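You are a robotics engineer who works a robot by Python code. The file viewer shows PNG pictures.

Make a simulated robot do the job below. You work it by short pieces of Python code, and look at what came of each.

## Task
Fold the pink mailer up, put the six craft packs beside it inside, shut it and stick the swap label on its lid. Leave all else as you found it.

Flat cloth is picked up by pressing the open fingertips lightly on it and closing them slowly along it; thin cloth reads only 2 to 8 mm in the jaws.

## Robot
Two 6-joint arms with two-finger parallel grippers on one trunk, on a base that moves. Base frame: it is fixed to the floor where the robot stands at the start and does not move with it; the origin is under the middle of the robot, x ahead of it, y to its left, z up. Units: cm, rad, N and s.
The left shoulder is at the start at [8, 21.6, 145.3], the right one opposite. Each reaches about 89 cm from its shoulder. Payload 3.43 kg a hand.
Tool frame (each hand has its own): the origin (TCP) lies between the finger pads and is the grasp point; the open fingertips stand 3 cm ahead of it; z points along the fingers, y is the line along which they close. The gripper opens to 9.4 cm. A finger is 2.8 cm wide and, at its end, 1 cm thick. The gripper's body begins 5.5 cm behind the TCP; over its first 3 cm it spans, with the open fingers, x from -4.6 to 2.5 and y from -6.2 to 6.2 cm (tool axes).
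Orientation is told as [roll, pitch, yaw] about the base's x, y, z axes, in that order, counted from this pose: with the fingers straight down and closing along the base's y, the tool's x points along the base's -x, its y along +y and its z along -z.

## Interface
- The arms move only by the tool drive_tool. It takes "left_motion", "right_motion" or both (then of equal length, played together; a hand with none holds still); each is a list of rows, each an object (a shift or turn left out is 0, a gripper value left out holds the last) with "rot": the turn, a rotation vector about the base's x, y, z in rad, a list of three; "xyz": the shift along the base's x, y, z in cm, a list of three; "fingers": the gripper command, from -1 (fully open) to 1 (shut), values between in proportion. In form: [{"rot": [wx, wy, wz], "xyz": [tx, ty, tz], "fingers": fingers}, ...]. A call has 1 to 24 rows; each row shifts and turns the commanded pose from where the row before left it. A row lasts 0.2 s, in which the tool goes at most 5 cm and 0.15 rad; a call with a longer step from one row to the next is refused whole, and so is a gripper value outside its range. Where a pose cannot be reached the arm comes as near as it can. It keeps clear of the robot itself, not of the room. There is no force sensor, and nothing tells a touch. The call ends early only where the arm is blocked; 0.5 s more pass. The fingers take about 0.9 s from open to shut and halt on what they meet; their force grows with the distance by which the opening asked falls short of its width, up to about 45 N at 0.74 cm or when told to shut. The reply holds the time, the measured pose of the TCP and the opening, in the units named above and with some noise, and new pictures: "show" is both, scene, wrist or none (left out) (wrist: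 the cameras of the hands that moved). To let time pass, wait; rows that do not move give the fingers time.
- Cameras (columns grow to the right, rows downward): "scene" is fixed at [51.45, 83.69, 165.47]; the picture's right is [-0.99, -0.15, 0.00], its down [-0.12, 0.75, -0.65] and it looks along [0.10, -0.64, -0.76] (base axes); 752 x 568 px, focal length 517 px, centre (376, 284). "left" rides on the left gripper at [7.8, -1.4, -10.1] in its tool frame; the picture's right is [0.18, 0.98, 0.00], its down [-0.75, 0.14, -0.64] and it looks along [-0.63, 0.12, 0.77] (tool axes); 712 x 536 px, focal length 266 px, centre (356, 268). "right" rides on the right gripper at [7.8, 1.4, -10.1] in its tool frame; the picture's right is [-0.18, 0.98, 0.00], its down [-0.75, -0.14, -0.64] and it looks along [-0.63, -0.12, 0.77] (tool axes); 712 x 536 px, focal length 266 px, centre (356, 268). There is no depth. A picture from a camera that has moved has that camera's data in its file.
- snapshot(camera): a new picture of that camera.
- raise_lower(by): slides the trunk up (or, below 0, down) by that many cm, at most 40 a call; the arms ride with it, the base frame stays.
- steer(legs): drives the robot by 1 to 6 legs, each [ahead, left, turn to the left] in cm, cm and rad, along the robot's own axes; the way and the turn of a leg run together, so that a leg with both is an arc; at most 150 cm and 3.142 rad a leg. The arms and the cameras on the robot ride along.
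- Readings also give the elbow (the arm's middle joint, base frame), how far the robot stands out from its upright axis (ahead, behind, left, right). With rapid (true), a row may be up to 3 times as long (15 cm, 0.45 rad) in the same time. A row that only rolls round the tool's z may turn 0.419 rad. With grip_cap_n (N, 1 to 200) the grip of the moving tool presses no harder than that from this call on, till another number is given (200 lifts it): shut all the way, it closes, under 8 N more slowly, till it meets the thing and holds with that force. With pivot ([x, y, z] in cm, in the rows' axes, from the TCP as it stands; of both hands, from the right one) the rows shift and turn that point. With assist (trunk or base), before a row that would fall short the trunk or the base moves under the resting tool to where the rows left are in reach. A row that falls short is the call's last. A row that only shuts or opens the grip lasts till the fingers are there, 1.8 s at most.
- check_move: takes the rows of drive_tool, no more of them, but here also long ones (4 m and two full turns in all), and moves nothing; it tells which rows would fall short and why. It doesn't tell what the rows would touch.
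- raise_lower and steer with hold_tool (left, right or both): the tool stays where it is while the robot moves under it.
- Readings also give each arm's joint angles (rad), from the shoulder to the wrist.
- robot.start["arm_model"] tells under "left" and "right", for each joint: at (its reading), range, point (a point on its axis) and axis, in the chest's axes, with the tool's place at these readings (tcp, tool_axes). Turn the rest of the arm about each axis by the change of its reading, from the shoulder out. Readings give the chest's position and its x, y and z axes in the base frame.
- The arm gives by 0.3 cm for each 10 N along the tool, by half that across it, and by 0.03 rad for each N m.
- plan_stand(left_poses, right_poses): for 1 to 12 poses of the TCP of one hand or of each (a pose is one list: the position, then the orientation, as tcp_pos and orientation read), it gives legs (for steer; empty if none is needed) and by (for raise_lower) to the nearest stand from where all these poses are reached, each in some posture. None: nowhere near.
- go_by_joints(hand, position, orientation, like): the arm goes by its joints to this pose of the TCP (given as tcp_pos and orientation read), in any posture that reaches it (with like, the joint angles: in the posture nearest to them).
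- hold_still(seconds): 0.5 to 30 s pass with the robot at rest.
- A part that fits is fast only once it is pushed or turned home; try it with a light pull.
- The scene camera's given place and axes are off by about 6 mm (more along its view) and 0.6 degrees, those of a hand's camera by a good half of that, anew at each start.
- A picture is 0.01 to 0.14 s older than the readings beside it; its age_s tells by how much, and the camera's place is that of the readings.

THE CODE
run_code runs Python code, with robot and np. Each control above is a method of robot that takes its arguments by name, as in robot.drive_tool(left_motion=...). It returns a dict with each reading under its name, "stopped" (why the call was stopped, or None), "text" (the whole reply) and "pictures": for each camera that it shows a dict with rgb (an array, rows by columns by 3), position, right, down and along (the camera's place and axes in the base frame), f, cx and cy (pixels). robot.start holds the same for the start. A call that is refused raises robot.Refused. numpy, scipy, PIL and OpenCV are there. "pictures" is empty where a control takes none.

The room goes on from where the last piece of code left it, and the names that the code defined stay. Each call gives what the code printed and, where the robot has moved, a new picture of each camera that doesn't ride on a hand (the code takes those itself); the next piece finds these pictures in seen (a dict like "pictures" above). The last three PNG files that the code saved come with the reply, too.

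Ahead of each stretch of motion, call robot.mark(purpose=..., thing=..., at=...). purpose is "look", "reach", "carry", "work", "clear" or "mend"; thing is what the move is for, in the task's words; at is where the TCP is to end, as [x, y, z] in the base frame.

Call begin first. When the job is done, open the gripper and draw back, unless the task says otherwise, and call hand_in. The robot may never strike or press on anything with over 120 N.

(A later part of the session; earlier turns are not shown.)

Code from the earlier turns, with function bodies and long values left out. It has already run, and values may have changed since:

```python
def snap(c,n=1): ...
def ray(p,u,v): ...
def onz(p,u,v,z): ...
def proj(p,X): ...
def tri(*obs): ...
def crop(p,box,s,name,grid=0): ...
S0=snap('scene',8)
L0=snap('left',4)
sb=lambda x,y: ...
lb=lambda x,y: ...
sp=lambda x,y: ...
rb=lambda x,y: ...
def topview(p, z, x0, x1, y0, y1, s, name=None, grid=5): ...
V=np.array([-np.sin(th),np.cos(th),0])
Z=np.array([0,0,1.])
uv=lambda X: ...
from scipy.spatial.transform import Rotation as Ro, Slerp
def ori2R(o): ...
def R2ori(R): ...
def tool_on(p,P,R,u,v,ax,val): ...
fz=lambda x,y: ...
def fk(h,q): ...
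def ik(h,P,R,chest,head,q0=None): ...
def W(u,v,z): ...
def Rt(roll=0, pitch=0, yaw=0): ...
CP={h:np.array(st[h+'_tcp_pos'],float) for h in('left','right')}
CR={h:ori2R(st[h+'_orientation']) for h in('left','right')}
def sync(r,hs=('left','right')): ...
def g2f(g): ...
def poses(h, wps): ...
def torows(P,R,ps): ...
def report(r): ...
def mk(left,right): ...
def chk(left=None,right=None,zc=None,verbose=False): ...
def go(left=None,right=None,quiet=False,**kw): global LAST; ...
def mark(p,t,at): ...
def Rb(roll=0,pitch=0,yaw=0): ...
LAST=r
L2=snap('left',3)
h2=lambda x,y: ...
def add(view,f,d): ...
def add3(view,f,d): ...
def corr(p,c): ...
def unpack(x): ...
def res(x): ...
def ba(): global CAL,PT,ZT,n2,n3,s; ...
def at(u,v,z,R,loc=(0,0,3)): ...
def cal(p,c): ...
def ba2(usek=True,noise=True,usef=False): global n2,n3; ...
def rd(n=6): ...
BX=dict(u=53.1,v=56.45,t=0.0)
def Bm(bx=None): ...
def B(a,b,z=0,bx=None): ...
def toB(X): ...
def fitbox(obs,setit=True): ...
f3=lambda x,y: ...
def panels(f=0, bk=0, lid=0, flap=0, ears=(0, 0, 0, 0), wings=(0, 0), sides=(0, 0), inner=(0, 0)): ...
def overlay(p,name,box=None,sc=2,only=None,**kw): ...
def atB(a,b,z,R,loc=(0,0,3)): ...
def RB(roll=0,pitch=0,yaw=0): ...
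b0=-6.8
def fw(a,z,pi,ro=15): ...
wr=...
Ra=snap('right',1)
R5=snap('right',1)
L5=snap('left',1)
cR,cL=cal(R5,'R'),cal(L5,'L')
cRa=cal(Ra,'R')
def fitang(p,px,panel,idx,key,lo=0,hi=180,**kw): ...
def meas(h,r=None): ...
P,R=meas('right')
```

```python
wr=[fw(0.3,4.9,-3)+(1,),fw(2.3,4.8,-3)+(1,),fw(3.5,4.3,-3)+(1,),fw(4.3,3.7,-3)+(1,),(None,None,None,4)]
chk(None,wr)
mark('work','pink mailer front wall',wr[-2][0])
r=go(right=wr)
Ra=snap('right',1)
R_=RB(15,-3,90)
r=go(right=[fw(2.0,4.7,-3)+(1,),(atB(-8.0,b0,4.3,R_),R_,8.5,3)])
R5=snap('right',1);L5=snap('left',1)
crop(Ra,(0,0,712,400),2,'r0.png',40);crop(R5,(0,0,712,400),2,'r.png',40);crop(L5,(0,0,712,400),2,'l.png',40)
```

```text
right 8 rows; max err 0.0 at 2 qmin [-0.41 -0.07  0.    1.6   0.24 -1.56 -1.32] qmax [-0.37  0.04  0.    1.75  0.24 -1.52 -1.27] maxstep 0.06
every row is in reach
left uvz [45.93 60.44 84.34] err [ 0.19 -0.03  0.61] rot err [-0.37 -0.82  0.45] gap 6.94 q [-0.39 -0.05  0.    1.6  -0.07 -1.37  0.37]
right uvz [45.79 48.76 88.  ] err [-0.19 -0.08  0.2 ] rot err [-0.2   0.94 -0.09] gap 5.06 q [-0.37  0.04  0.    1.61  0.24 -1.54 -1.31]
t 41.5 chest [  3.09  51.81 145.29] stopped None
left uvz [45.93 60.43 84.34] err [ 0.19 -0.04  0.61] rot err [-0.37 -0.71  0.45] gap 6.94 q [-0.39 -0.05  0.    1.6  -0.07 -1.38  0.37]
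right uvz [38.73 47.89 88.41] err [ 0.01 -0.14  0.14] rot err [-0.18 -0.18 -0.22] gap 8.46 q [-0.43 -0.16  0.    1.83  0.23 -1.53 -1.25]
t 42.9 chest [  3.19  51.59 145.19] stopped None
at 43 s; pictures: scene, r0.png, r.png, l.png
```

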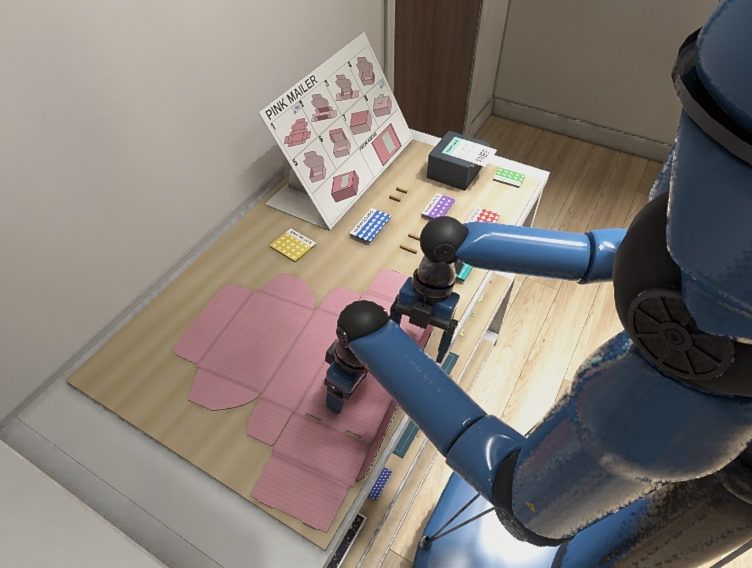

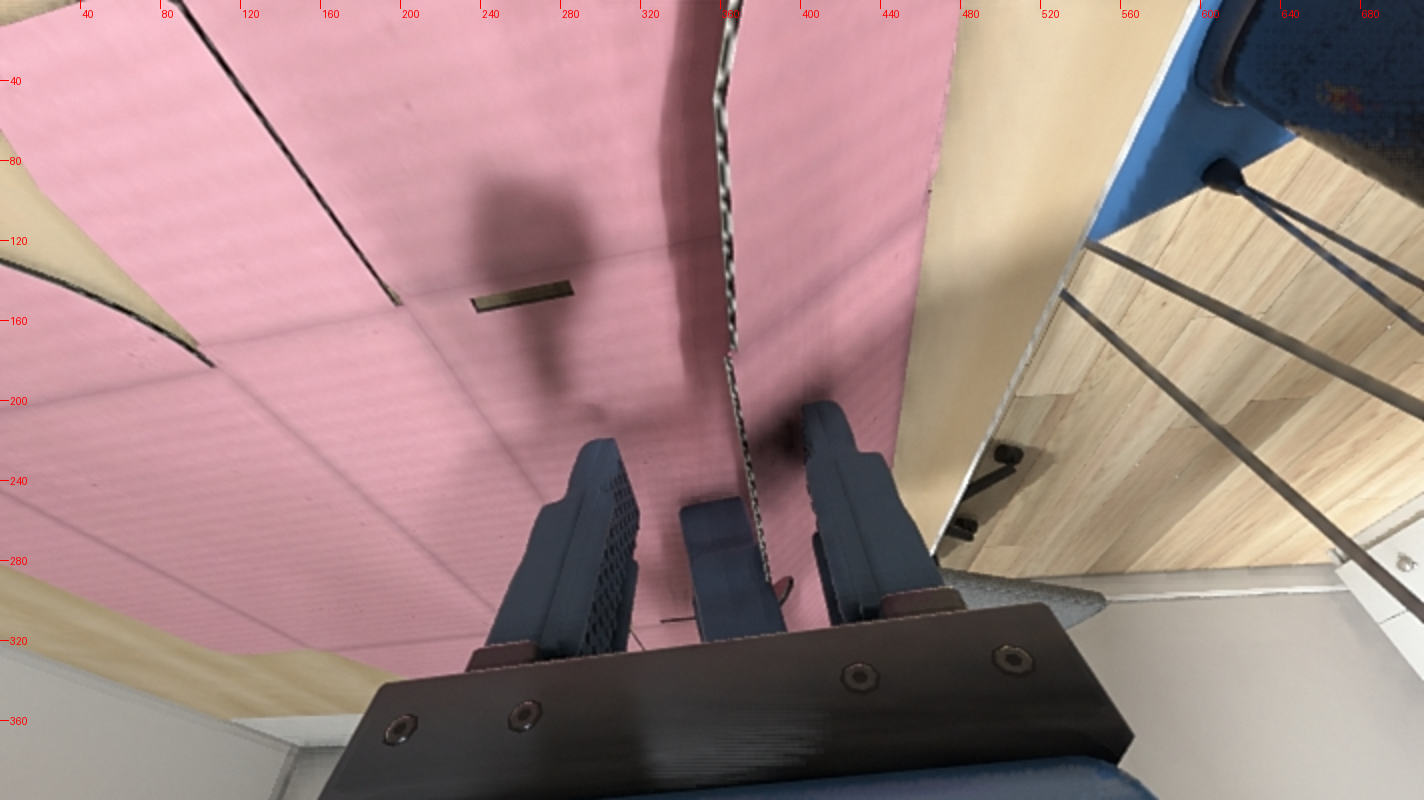

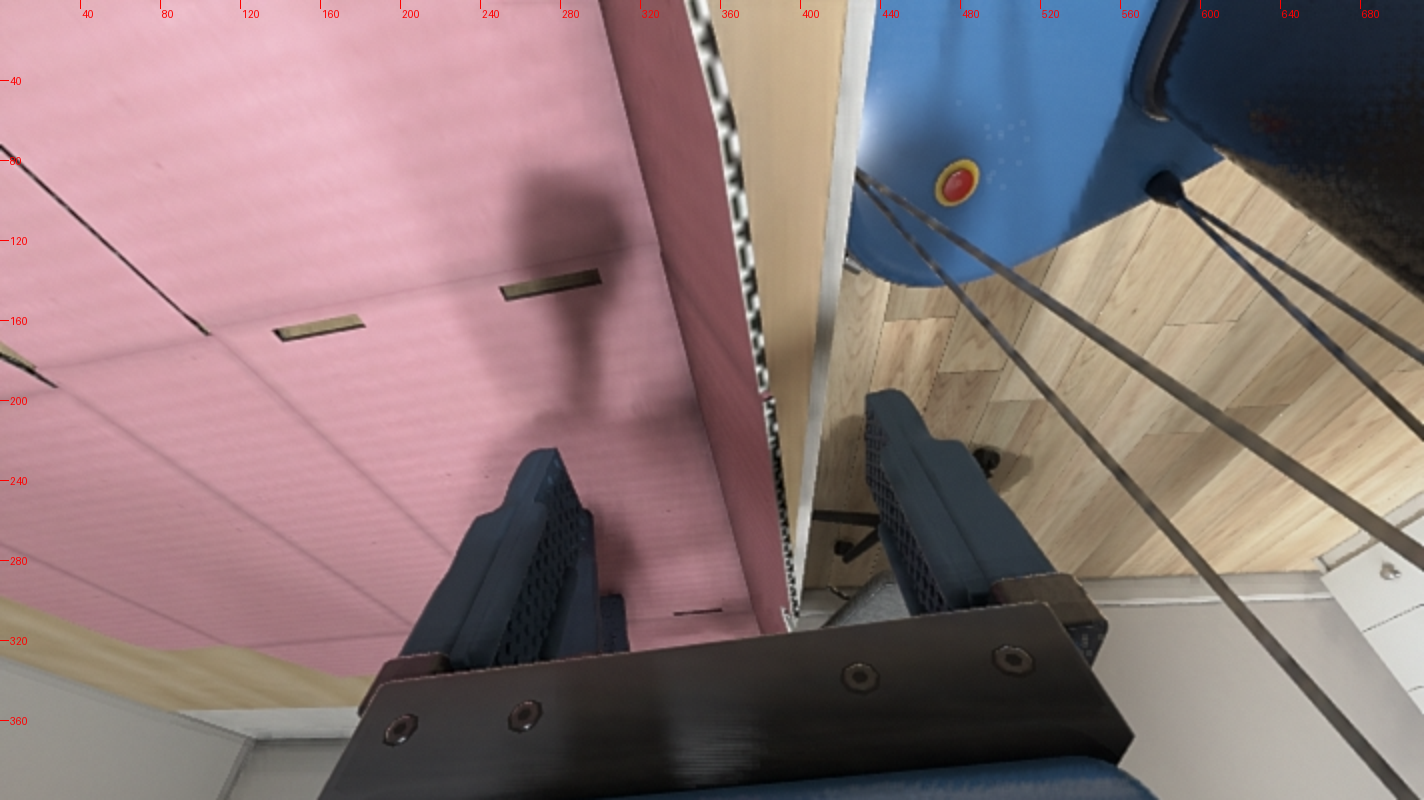

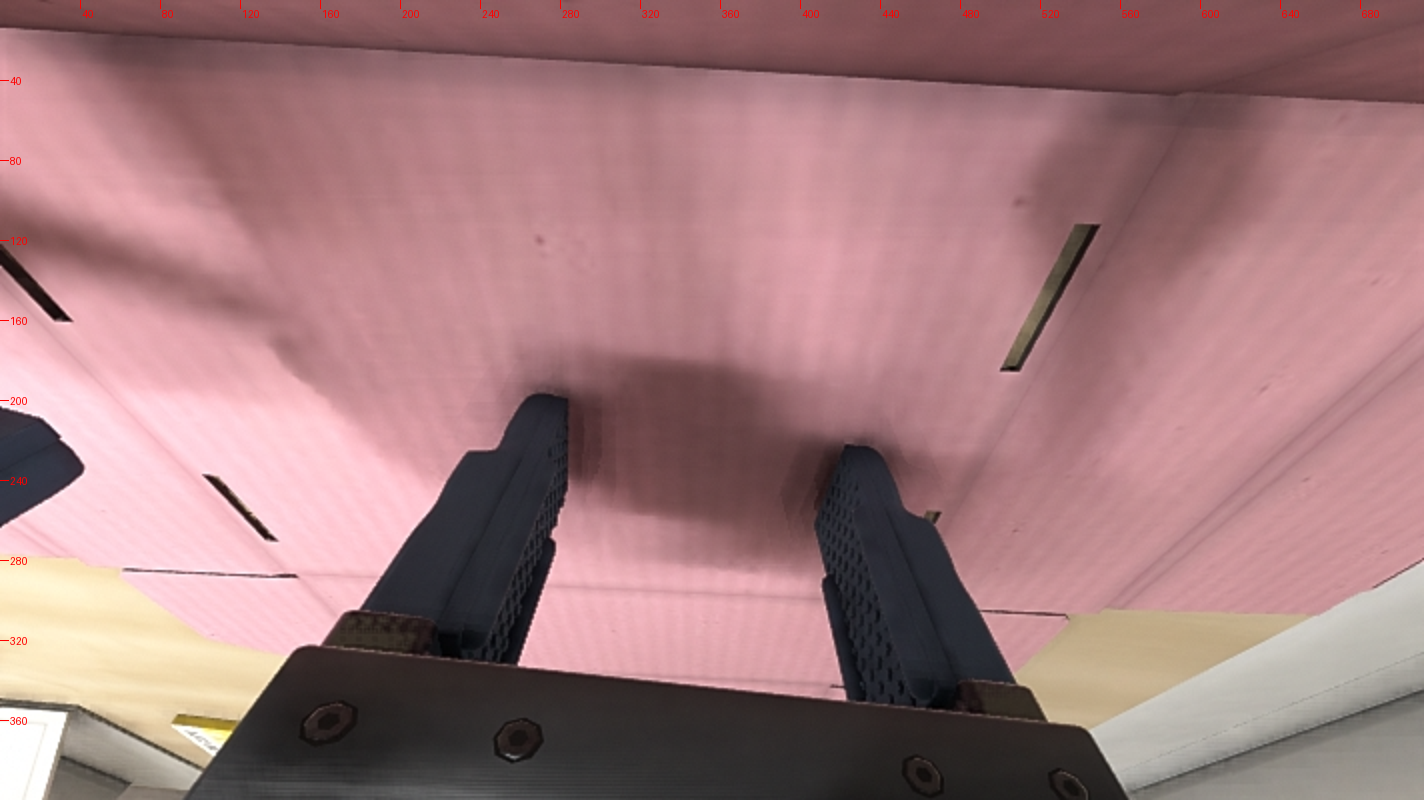

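```python
cR,cL=cal(R5,'R'),cal(L5,'L');cRa=cal(Ra,'R')
fitbox([(cR,'slRF',h2(550,285)),(cR,'slRB',h2(319,328)),(cR,'BR',h2(210,335)),(cR,'lidR',h2(57,387)),(cL,'BR',h2(297,576)),(cL,'slRB',h2(240,507)),(cL,'slLF',h2(1050,298))])
print(fitang(cRa,h2(723,356),'front',1,lambda a:dict(f=a)),fitang(cR,h2(762,398),'front',1,lambda a:dict(f=a)))
print(toB(CP['left']+CR['left']@[0,0,3]))
```

```text
box [45.98 56.67  6.77] res [ 1.7 -0.   0.5  0.5  0.3  0.9 -2.6 -0.2 -0.2 -0.4  1.8  0.9 -2.9 -0.7]
(np.float64(5.797799620257122), np.float64(141.0)) (np.float64(3.2533240599020665), np.float64(72.0))
[ 0.73  3.75 -0.3 ]
at 43 s; pictures: none, as the robot has not moved
```

```python
c2=cal(L2,'L');c0=cal(S0,'S')
for q in [(1424,341),(960,712),(1424,450),(1025,718),(1400,0),(850,697)]: print(q,uv(onz(c2,*h2(*q),80.3)))
for q in [(20,418),(225,568),(0,438),(165,568)]:
    print(q,[uv(onz(c0,*q,z)) for z in (80.3,100,120,130)])
crop(S0,(0,330,330,568),4,'s.png',20);crop(L2,(356,0,712,536),2.5,'l.png',40);crop(L0,(500,300,712,536),4,'l0.png',40)
```

```text
(1424, 341) [49.16 93.08 80.3 ]
(960, 712) [84.48 92.89 80.3 ]
(1424, 450) [52.95 97.13 80.3 ]
(1025, 718) [82.15 97.22 80.3 ]
(1400, 0) [41.45 84.24 80.3 ]
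(850, 697) [88.09 84.23 80.3 ]
(20, 418) [array([94.1 , 93.32, 80.3 ]), array([ 76.5 ,  94.14, 100.  ]), array([ 58.63,  94.97, 120.  ]), array([ 49.7 ,  95.39, 130.  ])]
(225, 568) [array([46.78, 93.42, 80.3 ]), array([ 40.19,  94.22, 100.  ]), array([ 33.49,  95.02, 120.  ]), array([ 30.14,  95.43, 130.  ])]
(0, 438) [array([93.81, 97.43, 80.3 ]), array([ 76.28,  97.3 , 100.  ]), array([ 58.48,  97.16, 120.  ]), array([ 49.58,  97.09, 130.  ])]
(165, 568) [array([54.44, 97.84, 80.3 ]), array([ 46.06,  97.61, 100.  ]), array([ 37.55,  97.37, 120.  ]), array([ 33.3 ,  97.26, 130.  ])]
at 43 s; pictures: s.png, l.png, l0.png
```

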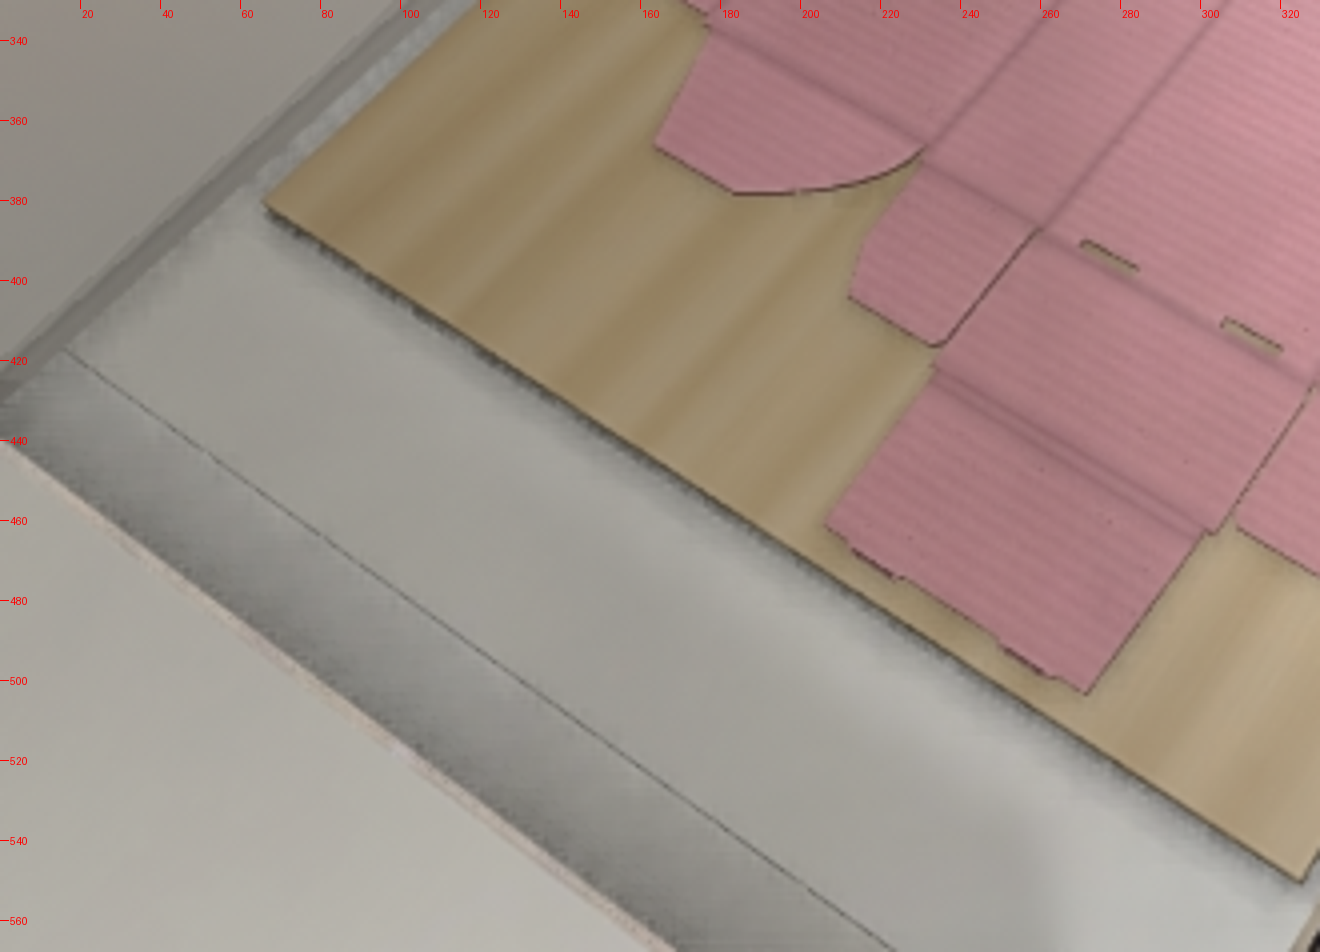

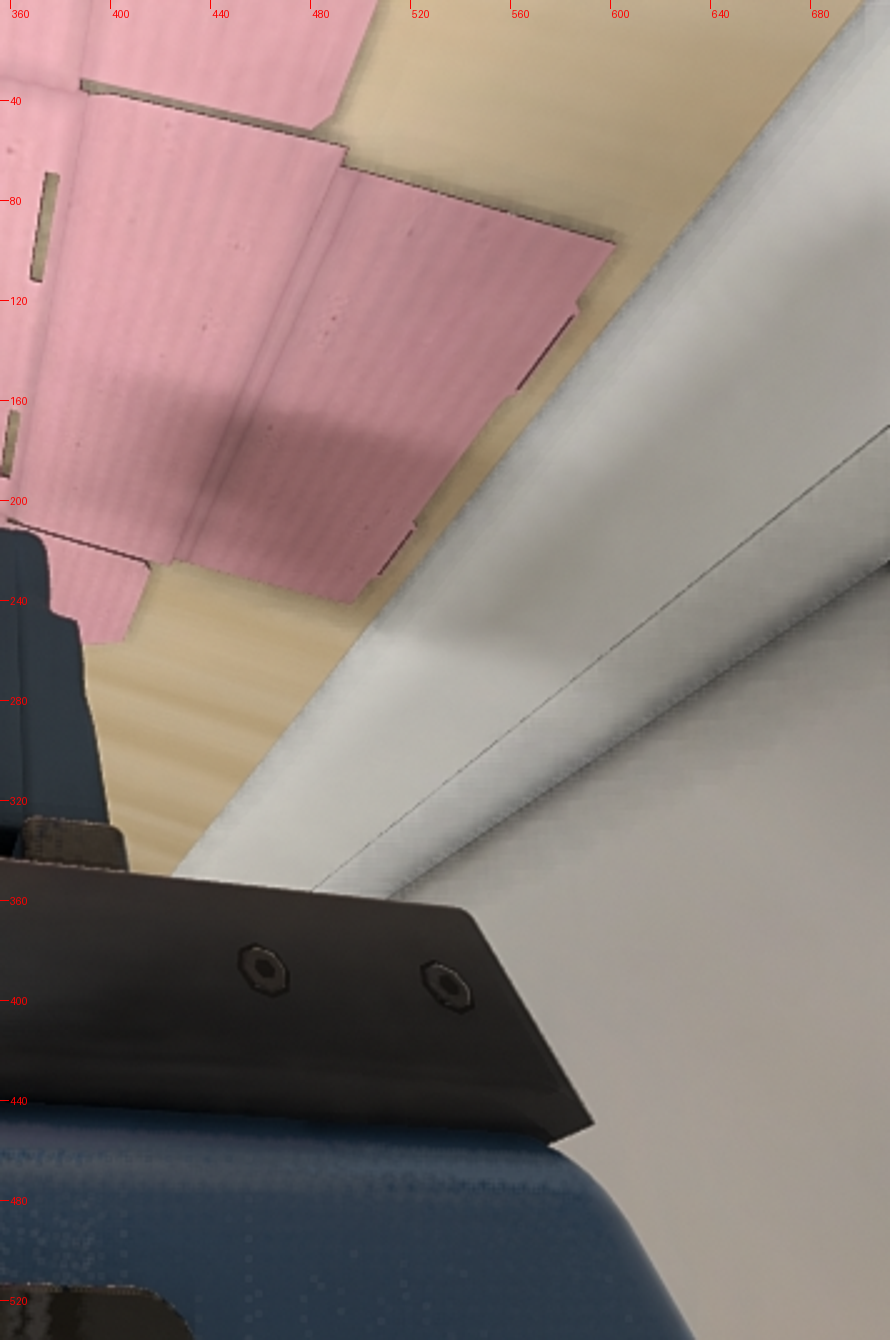

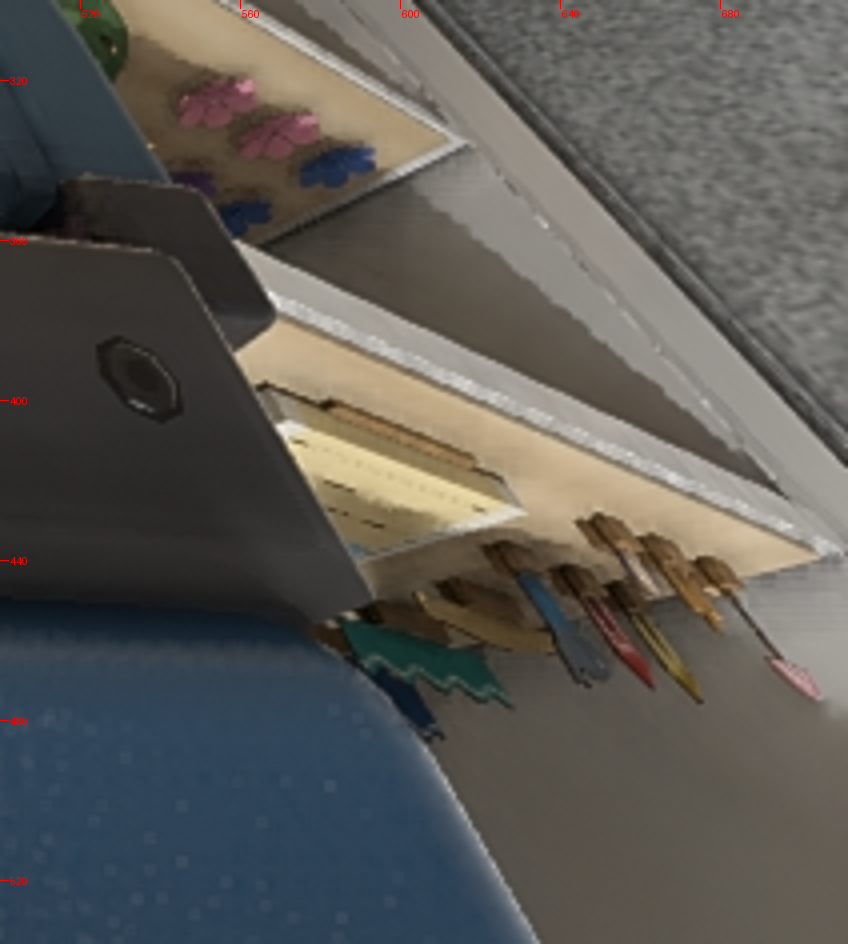

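```python
def gboxes(h,g):
    bs=[]
    for sg in(1,-1):
        for x0,x1,t,z0,z1 in[(-1.4,1.4,0.9,0.3,3),(-1.8,1.4,1.4,-4,0.3),(-1.8,1.6,1.55,-5.5,-4)]:
            y=sorted([sg*g/2,sg*(g/2+t)]);bs.append(('f%+d'%sg,(x0,x1),y,(z0,z1)))
    cy=-1.4 if h=='left' else 1.4
    bs+=[('body',(-2.4,2.5),(-5.3,5.3),(-12,-5.5)),('bbox',(-4.9,-2.3),(-2.1,2.1),(-11.5,-6.3)),('wrist',(-3.7,3.7),(-3.7,3.7),(-24.5,-12)),('cam',(6.6,10.4),(cy-2.2,cy+2.2),(-13,-9.2)),('brk',(2.5,8),(-1.5,1.5),(-13.5,-11.5))]
    return bs
def gdist(h,P,R,g,X):
    Y=(X-P)@R;o={}
    for n,*rg in gboxes(h,g):
        rg=np.array(rg,float);c=rg.mean(1);e=(rg[:,1]-rg[:,0])/2;q=np.abs(Y-c)-e
        d=(np.linalg.norm(np.maximum(q,0),axis=1)+np.minimum(q.max(1),0)).min();o[n]=min(d,o.get(n,1e9))
    return o
def gcorners(h,P,R,g):
    import itertools
    return {n+str(i):P+np.array(list(itertools.product(*rg)))@R.T for i,(n,*rg) in enumerate(gboxes(h,g))}
def extents(h,P,R,g):
    c=gcorners(h,P,R,g);lo=min((v[:,2].min(),k) for k,v in c.items());hv=max(((v@V).max(),k) for k,v in c.items())
    return 'low %.1f %s, vmax %.1f %s'%(lo[0]-80.93,lo[1],hv[0],hv[1])
def fill(P,step=0.35):
    from matplotlib.path import Path
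    pass
def samp(P,step=0.35):
    out=[];c=P.mean(0)
    for i in range(len(P)):
        A,Bq=P[i],P[(i+1)%len(P)];n=int(np.linalg.norm(Bq-A)/step)+2;m=int(max(np.linalg.norm(A-c),np.linalg.norm(Bq-c))/step)+2
        E=A+np.linspace(0,1,n)[:,None]*(Bq-A);out.append((c+(E[None]-c)*np.linspace(0,1,m)[:,None,None]).reshape(-1,3))
    return np.concatenate(out)
def clear(h,P,R,g,thr=0.8,**kw):
    o,Rb_=Bm();res=[]
    for k,Pn in panels(**kw).items():
        X=o+Pn@Rb_.T
        if np.linalg.norm(X-P,axis=1).min()>32: continue
        for n,d in gdist(h,P,R,g,samp(X)).items():
            if d<thr: res.append('%s-%s %.1f'%(k,n,d))
    return res
def axes(z,x):
    z=np.array(z,float);z/=np.linalg.norm(z);x=np.array(x,float);x-=z*(x@z);x/=np.linalg.norm(x);return np.stack([x,np.cross(z,x),z],1)
BT=dict(u=46.0,v=53.8,t=0.)
def forkpose(beta,sig,slope=0,r=5.2,b=10.0,crease=(7.5,0),bx=BT):
    be,sg,sl=np.radians([beta,sig,slope]);rh=np.array([np.cos(be),0,np.sin(be)]);nh=np.array([-np.sin(be),0,np.cos(be)]);bh=np.array([0,1.,0])
    z=-(bh*np.cos(sg)+rh*np.sin(sg));x=rh*np.cos(sg)-bh*np.sin(sg);z=z*np.cos(sl)-nh*np.sin(sl)
    o,Rb_=Bm(bx);R=Rb_@axes(z,x);tip=o+Rb_@(np.array([crease[0],0,crease[1]])+r*rh+b*bh-0.09*nh)
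    return tip-R@[0,0,3],R
hd=LAST['robot x, y, heading'][2]
for zc in (145,135,128,122):
    ch=W(3.15,51.7,zc);print('trunk',zc)
    q=np.array([0.2,0.6,0,0.8,1.2,-1.6,0]);
    for q0 in ([0.2,0.6,0,0.8,1.2,-1.6,2.5],[0.2,0.6,0,0.8,1.2,-1.6,-2.5],[0.2,0.6,0,0.8,-1.8,1.6,0]):
      q=np.array(q0);line=[]
      for be,sg,sl,cr in [(0,5,35,(7.5,4)),(0,5,0,(7.5,7)),(45,15,0,(7.5,3)),(90,25,0,(7.5,0)),(140,25,0,(7.5,0))]:
        P,R=forkpose(be,sg,sl,crease=cr);q,e=ik('left',P,R,ch,hd,q);line.append('%s %.1f'%(q[[0,1,3,4,5,6]],e))
      print('  ',' | '.join(line))
    for z,pi in ((87,-3),(95,-28)):
        R=Rt(15,pi,90);q,e=ik('right',W(36,47,z),R,ch,hd,LAST['right_joint angles']);print('   right',q,round(e,1))
```

```text
trunk 145
   [ 0.2   0.72  0.22  0.92 -1.41  2.47] 0.0 | [ 0.29  0.63  0.22  1.29 -1.64  2.38] 5.9 | [ 0.27  0.68  0.22  1.12 -1.64  1.6 ] 4.1 | [ 0.28  0.37  0.78  1.06 -1.62  1.08] 0.0 | [ 0.37  0.09  0.99  1.32 -1.46  0.17] 0.0
   [ 0.11  0.32  1.15  0.76 -1.54 -3.  ] 9.1 | [ 0.26  0.31  1.02  1.26 -1.63 -3.  ] 13.4 | [ 0.12  0.17  1.49  0.97 -1.58 -3.  ] 24.1 | [ 0.28  0.37  0.78 -2.08  1.62 -2.07] 0.0 | [ 0.37  0.09  0.99 -1.83  1.46 -2.98] 0.0
   [ 0.2   0.72  0.22 -2.22  1.41 -0.67] 0.0 | [ 0.29  0.63  0.22 -1.85  1.64 -0.76] 5.9 | [ 0.27  0.68  0.22 -2.02  1.64 -1.54] 4.1 | [ 0.28  0.37  0.78 -2.08  1.62 -2.07] 0.0 | [ 0.37  0.09  0.99 -1.83  1.46 -2.98] 0.0
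   right [-0.45 -0.25  0.    1.87  0.21 -1.46 -1.13] 0.0
   right [-0.64 -0.45  0.    2.19 -0.07 -1.19 -0.99] 0.0
trunk 135
   [ 0.2   0.43  1.09  0.93 -1.77  2.94] 0.0 | [ 0.28  0.73  0.22  1.35 -1.83  2.48] 1.0 | [ 0.26  0.63  0.53  1.21 -1.89  1.87] 0.0 | [ 0.28  0.24  1.3   1.11 -1.81  1.43] 0.0 | [ 0.37 -0.05  1.49  1.29 -1.56  0.52] 0.0
   [ 0.16  0.35  1.32  0.89 -1.78 -3.  ] 5.3 | [ 0.28  0.35  1.12  1.4  -1.79 -3.  ] 8.4 | [ 0.21  0.26  1.58  1.22 -1.84 -3.  ] 19.7 | [ 0.28  0.24  1.3  -2.03  1.81 -1.71] 0.0 | [ 0.37 -0.05  1.49 -1.85  1.56 -2.62] 0.0
   [ 0.2   0.43  1.09 -2.21  1.77 -0.21] 0.0 | [ 0.28  0.73  0.22 -1.79  1.83 -0.66] 1.0 | [ 0.26  0.63  0.53 -1.93  1.89 -1.28] 0.0 | [ 0.28  0.24  1.3  -2.03  1.81 -1.71] 0.0 | [ 0.37 -0.05  1.49 -1.85  1.56 -2.62] 0.0
   right [-0.45 -0.22  0.    2.16  0.22 -1.77 -1.07] 0.0
   right [-0.64 -0.38  0.    2.47 -0.06 -1.54 -1.01] 0.0
trunk 128
   [ 0.21  0.45  1.24  0.99 -1.9   3.  ] 2.0 | [ 0.28  0.52  0.83  1.49 -1.92  2.91] 0.0 | [ 0.26  0.5   1.    1.33 -1.99  2.21] 0.0 | [ 0.28  0.24  1.53  1.17 -1.9   1.64] 0.0 | [ 0.37 -0.07  1.74  1.3  -1.62  0.73] 0.0
   [ 0.19  0.39  1.42  0.97 -1.91 -3.  ] 2.5 | [ 0.28  0.39  1.17  1.5  -1.87 -3.  ] 4.9 | [ 0.24  0.32  1.63  1.36 -1.95 -3.  ] 16.3 | [ 0.12  0.22  2.11  1.08 -2.01 -3.  ] 26.9 | [ 0.37 -0.07  1.74 -1.84  1.62 -2.41] 0.0
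   [ 0.2   0.42  1.33 -2.16  1.9  -0.01] 0.0 | [ 0.28  0.52  0.83 -1.65  1.92 -0.23] 0.0 | [ 0.26  0.5   1.   -1.81  1.99 -0.93] 0.0 | [ 0.28  0.24  1.53 -1.97  1.9  -1.5 ] 0.0 | [ 0.37 -0.07  1.74 -1.84  1.62 -2.41] 0.0
   right [-0.45 -0.15  0.    2.33  0.23 -2.01 -1.01] 0.0
   right [-0.65 -0.2   0.    2.57 -0.07 -1.85 -1.03] 1.7
trunk 122
   [ 0.22  0.51  1.29  1.04 -1.99  3.  ] 4.6 | [ 0.27  0.53  0.96  1.57 -1.97  3.  ] 2.0 | [ 0.26  0.47  1.23  1.43 -2.01  2.43] 0.5 | [ 0.28  0.27  1.68  1.24 -1.96  1.82] 0.0 | [ 0.37 -0.06  1.91  1.31 -1.67  0.92] 0.0
   [ 0.2   0.45  1.47  1.04 -2.   -3.  ] 0.0 | [ 0.28  0.43  1.22  1.57 -1.91 -3.  ] 1.8 | [ 0.26  0.38  1.66  1.46 -2.   -3.  ] 13.4 | [ 0.17  0.28  2.17  1.22 -2.01 -3.  ] 24.0 | [ 0.08  0.22  2.57  1.02 -2.01 -3.  ] 36.4
   [ 0.2   0.45  1.47 -2.1   2.    0.15] 0.0 | [ 0.28  0.47  1.11 -1.57  1.93  0.01] 0.0 | [ 0.26  0.47  1.23 -1.71  2.01 -0.71] 0.5 | [ 0.28  0.27  1.68 -1.91  1.96 -1.32] 0.0 | [ 0.37 -0.06  1.91 -1.83  1.67 -2.23] 0.0
   right [-0.46 -0.16  0.    2.47  0.25 -2.01 -0.97] 3.1
   right [-0.66 -0.03  0.    2.57 -0.1  -2.01 -1.04] 4.9
at 43 s; pictures: none, as the robot has not moved
```

```python
def frontpose(f,bx,h=0,r=3.0,b=-6.0,ro=15):
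    o,Rb_=Bm(bx);fr=np.radians(f);R=Ro.from_euler('z',bx['t'],degrees=True).as_matrix()@Rt(ro,f-90,90)
    rh=np.array([-np.cos(fr),0,np.sin(fr)]);nh=np.array([np.sin(fr),0,np.cos(fr)])
    tip=o+Rb_@(np.array([-7.5,b,h])+r*rh-0.09*nh);return tip-R@[0,0,3],R
def earpose(beta,eps,sig,crease=(7.5,0),r=3.9,d=1.3,bx=None,off=(0,0,0)):
    be,sg,ep=np.radians([beta,sig,eps]);rh=np.array([np.cos(be),0,np.sin(be)]);nh=np.array([-np.sin(be),0,np.cos(be)]);bh=np.array([0,1.,0])
    eh=bh*np.cos(ep)+nh*np.sin(ep);en=nh*np.cos(ep)-bh*np.sin(ep)
    z=-(eh*np.cos(sg)+rh*np.sin(sg));x=rh*np.cos(sg)-eh*np.sin(sg)
    o,Rb_=Bm(bx or BT);R=Rb_@axes(z,x);tip=o+Rb_@(np.array([crease[0],11.05,crease[1]])+r*rh+d*eh-0.09*en+np.array(off))
    return tip-R@[0,0,3],R
BT=dict(u=44.5,v=53.8,t=0.)
ch=W(3.15,51.7,136.3);q=np.array([0.2,0.5,0,1,1,-1.7,2.8])
for be,ep,sg,cz,g,off in [(0,38,5,5.3,8,(0,5.5,1.3)),(0,38,5,5.3,8,(0,0,0)),(-8,38,5,5.3,0,(0,0,0)),(20,30,10,3.5,0,(0,0,0)),(45,20,15,2,0,(0,0,0)),(70,8,18,1,0,(0,0,0)),(90,-2,20,0.5,0,(0,0,0)),(120,-14,20,0.5,0,(0,0,0)),(148,-24,20,0.5,0,(0,0,0))]:
    P,R=earpose(be,ep,sg,(7.5,cz),off=off);q,e=ik('left',P,R,ch,hd,q);print(be,q,round(e,2),extents('left',P,R,g))
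for f,h,bx in[(72,0,BX),(66,8.5,BT),(72,0.3,BT)]:
    P,R=frontpose(f,bx,h);q,e=ik('right',P,R,ch,hd,LAST['right_joint angles']);print(q,round(e,2),uv(P))
for q in[(269.5,245.5),(290,228),(316,242),(295.5,261.5)]: print('yellow',uv(onz(cal(S0,'S'),*q,82.3)))
```

```text
0 [ 0.35  0.41  0.    1.23  0.88 -1.96  2.97] 0.0 low 3.5 f-13, vmax 95.5 wrist8
0 [ 0.24  0.37  0.    1.24  0.89 -1.87  3.  ] 0.48 low 2.2 f-13, vmax 90.0 wrist8
-8 [ 0.23  0.46  0.    1.04  0.88 -1.9   3.  ] 1.38 low 4.7 f-13, vmax 90.0 wrist8
20 [ 0.29  0.3   0.    1.26  1.   -1.8   2.68] 0.0 low 4.4 f-13, vmax 91.9 wrist8
45 [ 0.33  0.27  0.    1.22  1.11 -1.78  2.2 ] 0.0 low 3.7 body6, vmax 93.2 wrist8
70 [ 0.35  0.28  0.    1.13  1.17 -1.82  1.67] 0.0 low 2.9 bbox7, vmax 93.7 wrist8
90 [ 0.35  0.28  0.    1.12  1.14 -1.86  1.27] 0.0 low 3.1 bbox7, vmax 93.4 wrist8
120 [ 0.35  0.21  0.    1.27  1.09 -1.87  0.76] 0.0 low 2.7 f+10, vmax 93.3 wrist8
148 [ 0.35  0.07  0.    1.47  1.02 -1.77  0.31] 0.0 low 2.0 f+10, vmax 92.3 wrist8
[-0.55 -0.3   0.    2.14  0.11 -1.45 -1.18] 0.0 [37.44 48.83 86.66]
[-0.65 -0.39  0.    2.45 -0.03 -1.57 -0.99] 0.0 [34.52 47.02 94.93]
[-0.58 -0.39  0.    2.21  0.06 -1.42 -1.03] 0.0 [35.09 47.02 86.96]
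yellow [80.51 38.66 82.3 ]
yellow [79.87 31.78 82.3 ]
yellow [72.06 32.57 82.3 ]
yellow [72.55 39.74 82.3 ]
at 43 s; pictures: none, as the robot has not moved
```

```python
BT=dict(u=44.0,v=54.3,t=0.)
for zc in (145.2,141):
  ch=W(3.15,51.7,zc);q=np.array([0.2,0.5,0,1,1,-1.7,2.8])
  for be,ep,sg,cz,g,off in [(8,40,5,4.3,8,(0,5.5,1.3)),(8,40,5,4.3,8,(0,0,0)),(25,32,10,3,0,(0,0,0)),(45,22,15,1.5,0,(0,0,0)),(70,9,18,0.7,0,(0,0,0)),(90,-2,20,0.5,0,(0,0,0)),(120,-14,20,0.5,0,(0,0,0)),(152,-24,20,0.5,0,(0,0,0))]:
    P,R=earpose(be,ep,sg,(7.5,cz),off=off);q,e=ik('left',P,R,ch,hd,q);print(be,q,round(e,2),extents('left',P,R,g))
Ppre,Rpre=earpose(10,42,5,(7.5,4.3),off=(0,5.0,6.5))
Rv=Rt(-25,-5,-85)
wl=[(CP['left']+W(0,1.5,4.5),Rt(-5,-10,-14),8,2),(W(50,72,98),Rv,8,9),(Ppre,Rpre,8,12)]
P,R=frontpose(72,BX,0);P2,R2=frontpose(66,BT,8.5)
wr=[(P,R,3,2),(P,R,0,4),(None,None,0,3),(P+Z*2,R,0,2),(P2,R2,0,6)]
chk(wl,wr)
```

```text
8 [ 0.36  0.37  0.    1.01  0.81 -1.71  2.65] 0.0 low 3.2 f-13, vmax 95.5 wrist8
8 [ 0.25  0.32  0.    1.04  0.84 -1.62  2.72] 0.0 low 1.9 f-13, vmax 90.0 wrist8
25 [ 0.3   0.31  0.    0.96  0.96 -1.59  2.37] 0.0 low 4.2 f-13, vmax 92.0 wrist8
45 [ 0.34  0.36  0.    0.78  1.05 -1.59  1.89] 0.0 low 3.2 f-13, vmax 93.5 wrist8
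70 [ 0.37  0.46  0.    0.52  1.1  -1.63  1.27] 0.0 low 2.7 bbox7, vmax 94.2 wrist8
90 [ 0.36  0.49  0.    0.46  1.06 -1.67  0.85] 0.0 low 3.1 bbox7, vmax 93.9 wrist8
120 [ 0.36  0.33  0.    0.79  1.02 -1.7   0.43] 0.0 low 2.7 f+10, vmax 93.8 wrist8
152 [ 0.38  0.12  0.    1.11  1.   -1.59 -0.03] 0.0 low 1.8 f+10, vmax 92.8 wrist8
8 [ 0.36  0.34  0.    1.2   0.83 -1.82  2.77] 0.0 low 3.2 f-13, vmax 95.5 wrist8
8 [ 0.25  0.29  0.    1.23  0.85 -1.72  2.83] 0.0 low 1.9 f-13, vmax 90.0 wrist8
25 [ 0.3   0.26  0.    1.17  0.96 -1.68  2.5 ] 0.0 low 4.2 f-13, vmax 92.0 wrist8
45 [ 0.34  0.28  0.    1.04  1.07 -1.69  2.05] 0.0 low 3.2 f-13, vmax 93.5 wrist8
70 [ 0.37  0.32  0.    0.9   1.13 -1.74  1.49] 0.0 low 2.7 bbox7, vmax 94.2 wrist8
90 [ 0.36  0.34  0.    0.87  1.1  -1.79  1.09] 0.0 low 3.1 bbox7, vmax 93.9 wrist8
120 [ 0.36  0.24  0.    1.06  1.05 -1.8   0.6 ] 0.0 low 2.7 f+10, vmax 93.8 wrist8
152 [ 0.38  0.07  0.    1.31  1.01 -1.68  0.1 ] 0.0 low 1.8 f+10, vmax 92.8 wrist8
left 23 rows; max err 7.89 at 22 qmin [-0.34 -0.1   0.    1.5  -0.02 -1.88 -3.  ] qmax [ 0.34  0.23  0.    1.87  0.77 -1.42  0.2 ] maxstep 0.19
right 23 rows; max err 0.0 at 13 qmin [-0.69 -0.46  0.    1.85 -0.05 -1.36 -1.24] qmax [-0.49 -0.23  0.    2.21  0.18 -1.17 -0.94] maxstep 0.19
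left hand would fall short: row 21, 22, 23 (row 21: joint 6 at its end (1 is at the shoulder); short by 0.5 cm and 0.122 rad; another posture of the arm reaches the last pose; with assist the robot looks for a place from which the rows are in reach)
at 43 s; pictures: scene
```

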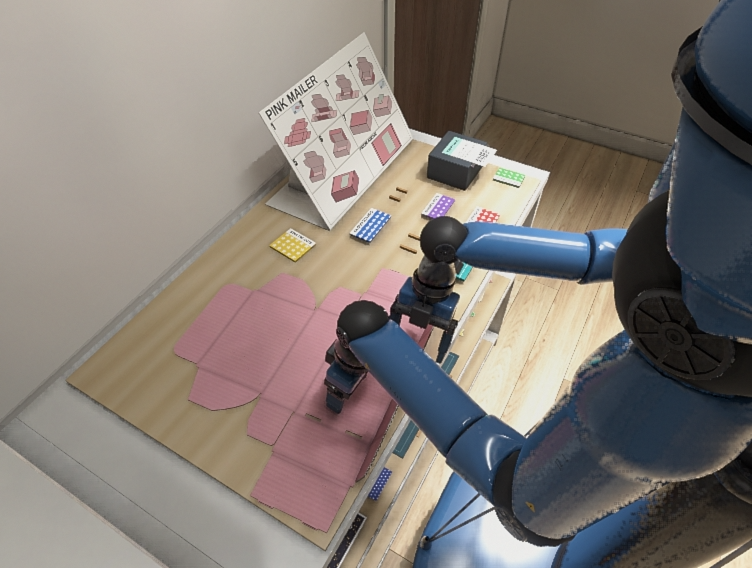

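```python
Rv=Rt(-22,-5,88)
wl=[(None,None,7,4),(CP['left']+W(0,2.5,6),Rt(-4,-10,13),8,2),(W(49,72,98),Rv,8,9),(Ppre,Rpre,8,12)]
wr=[(P,R,3,2),(P,R,0,4),(None,None,0,8),(P+Z*1.5,R,0,2),(P2,R2,0,7)]
chk(wl,wr)
mark('work','pink mailer back wall',Ppre)
r=go(wl,wr)
R5=snap('right',1);L5=snap('left',2)
crop(R5,(0,0,712,400),2,'r.png',40);crop(L5,(0,0,712,400),2,'l.png',40)
```

```text
left 28 rows; max err 0.0 at 26 qmin [-0.38 -0.1   0.    1.31 -0.07 -1.93  0.36] qmax [ 0.35  0.3   0.    1.88  0.82 -1.37  2.8 ] maxstep 0.12
right 28 rows; max err 0.0 at 20 qmin [-0.69 -0.46  0.    1.85 -0.05 -1.36 -1.24] qmax [-0.49 -0.23  0.    2.21  0.18 -1.17 -0.94] maxstep 0.19
left uvz [54.96 73.66 95.36] err [-0.15  0.06 -0.  ] rot err [-0.03  0.11  0.23] gap 7.94 q [ 0.35  0.29  0.    1.32  0.82 -1.82  2.81]
right uvz [34.06 47.46 95.13] err [ 0.05 -0.06  0.2 ] rot err [-0.07  0.27  0.02] gap 0.69 q [-0.68 -0.46  0.    2.21 -0.04 -1.27 -0.94]
t 50.2 chest [  3.31  51.77 145.26] stopped None
at 50 s; pictures: scene, r.png, l.png
```

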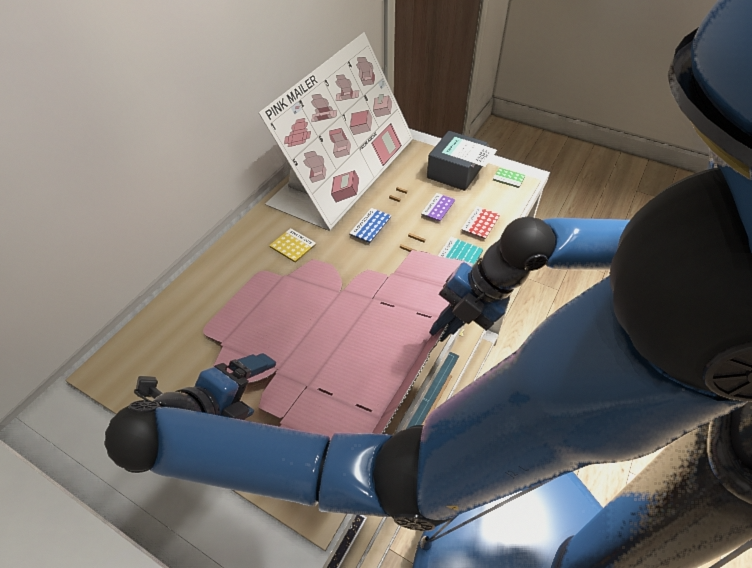

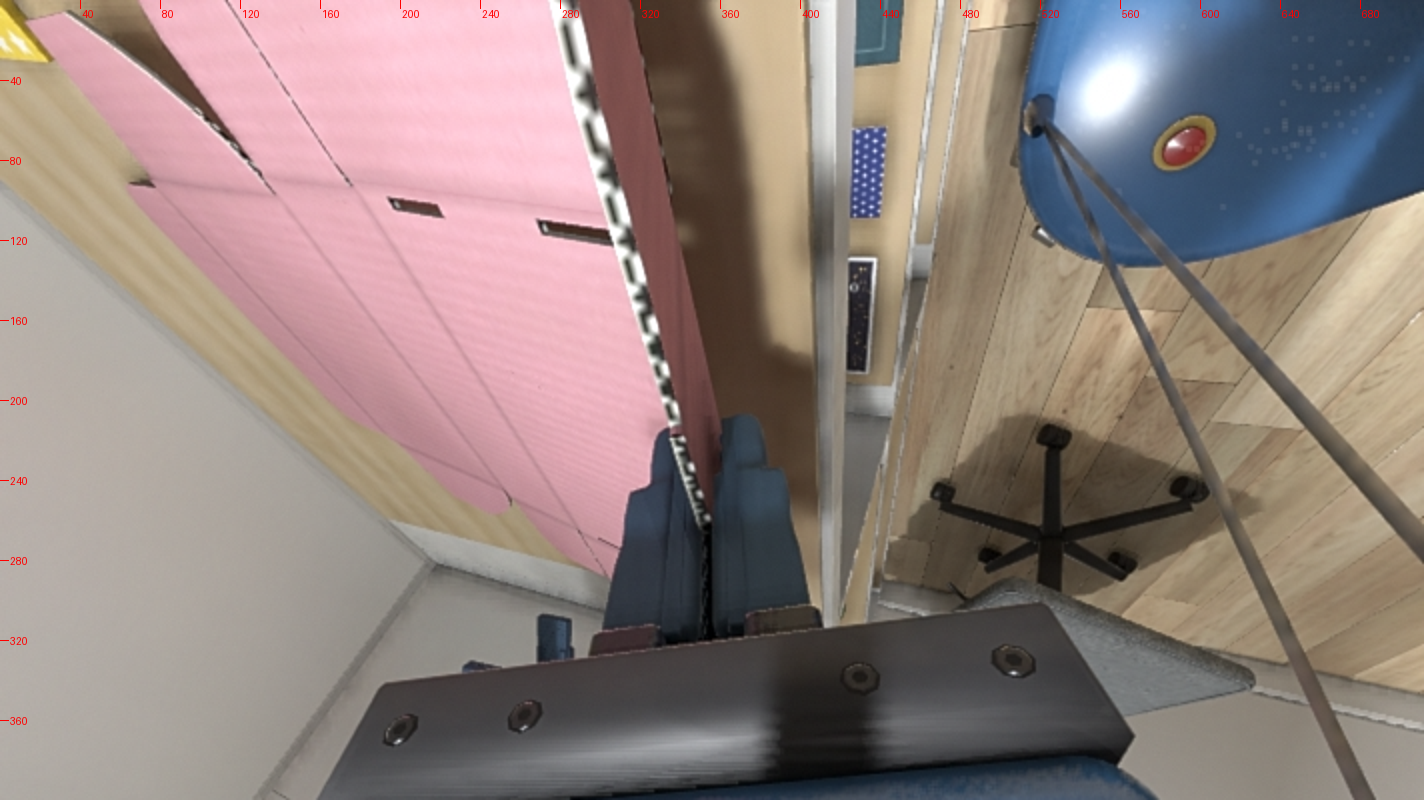

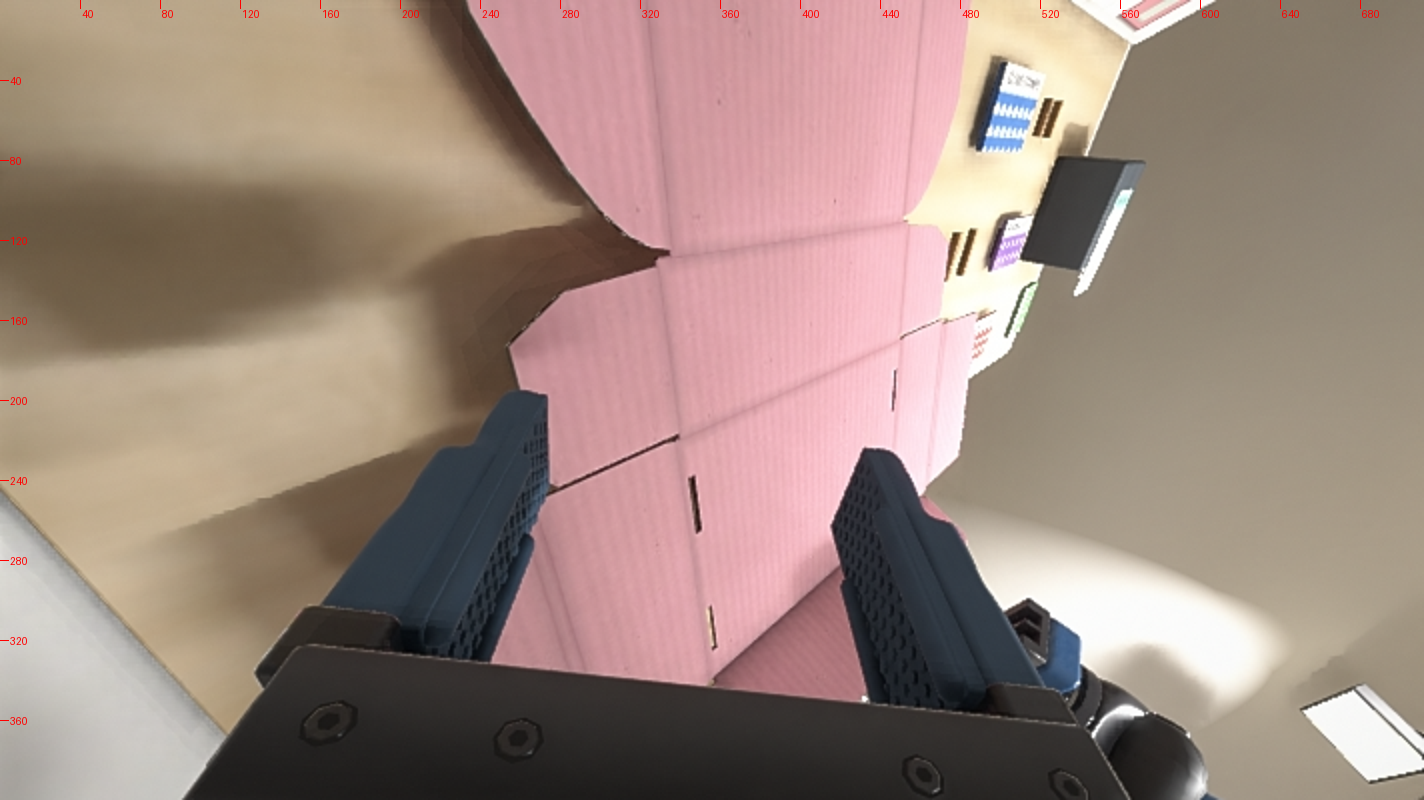

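```python
R5=snap('right',3);S5=snap('scene',3)
crop(R5,(290,170,420,340),8,'r.png',20)
cR,cL,cS=cal(R5,'R'),cal(L5,'L'),cal(S5,'S')
crop(S5,(190,240,500,450),4,'s.png',20)
for k,a,b in [('BR',(353,185),(901,339)),('slRB',(416,207),(894,390)),('lidR',(275,194),(904,219)),('BL',(580,532),(678,437)),('lidL',(511,503),(669,253))]:
    X,e=tri((cR,*h2(*a)),(cL,*h2(*b)));print(k,uv(X),e)
```

```text
BR [50.87 43.09 86.33] [array([-0.1, -0. ]), array([-0.,  0.])]
slRB [47.46 43.56 87.05] [array([0.4, 0.1]), array([ 0.2, -0.1])]
lidR [58.12 43.92 84.8 ] [array([0.3, 0. ]), array([ 0.1, -0.1])]
BL [50.92 65.37 86.25] [array([0.1, 0. ]), array([ 0. , -0.1])]
lidL [58.04 65.25 85.21] [array([-1.9, -0.4]), array([-2.3,  3. ])]
at 50 s; pictures: r.png, s.png
```

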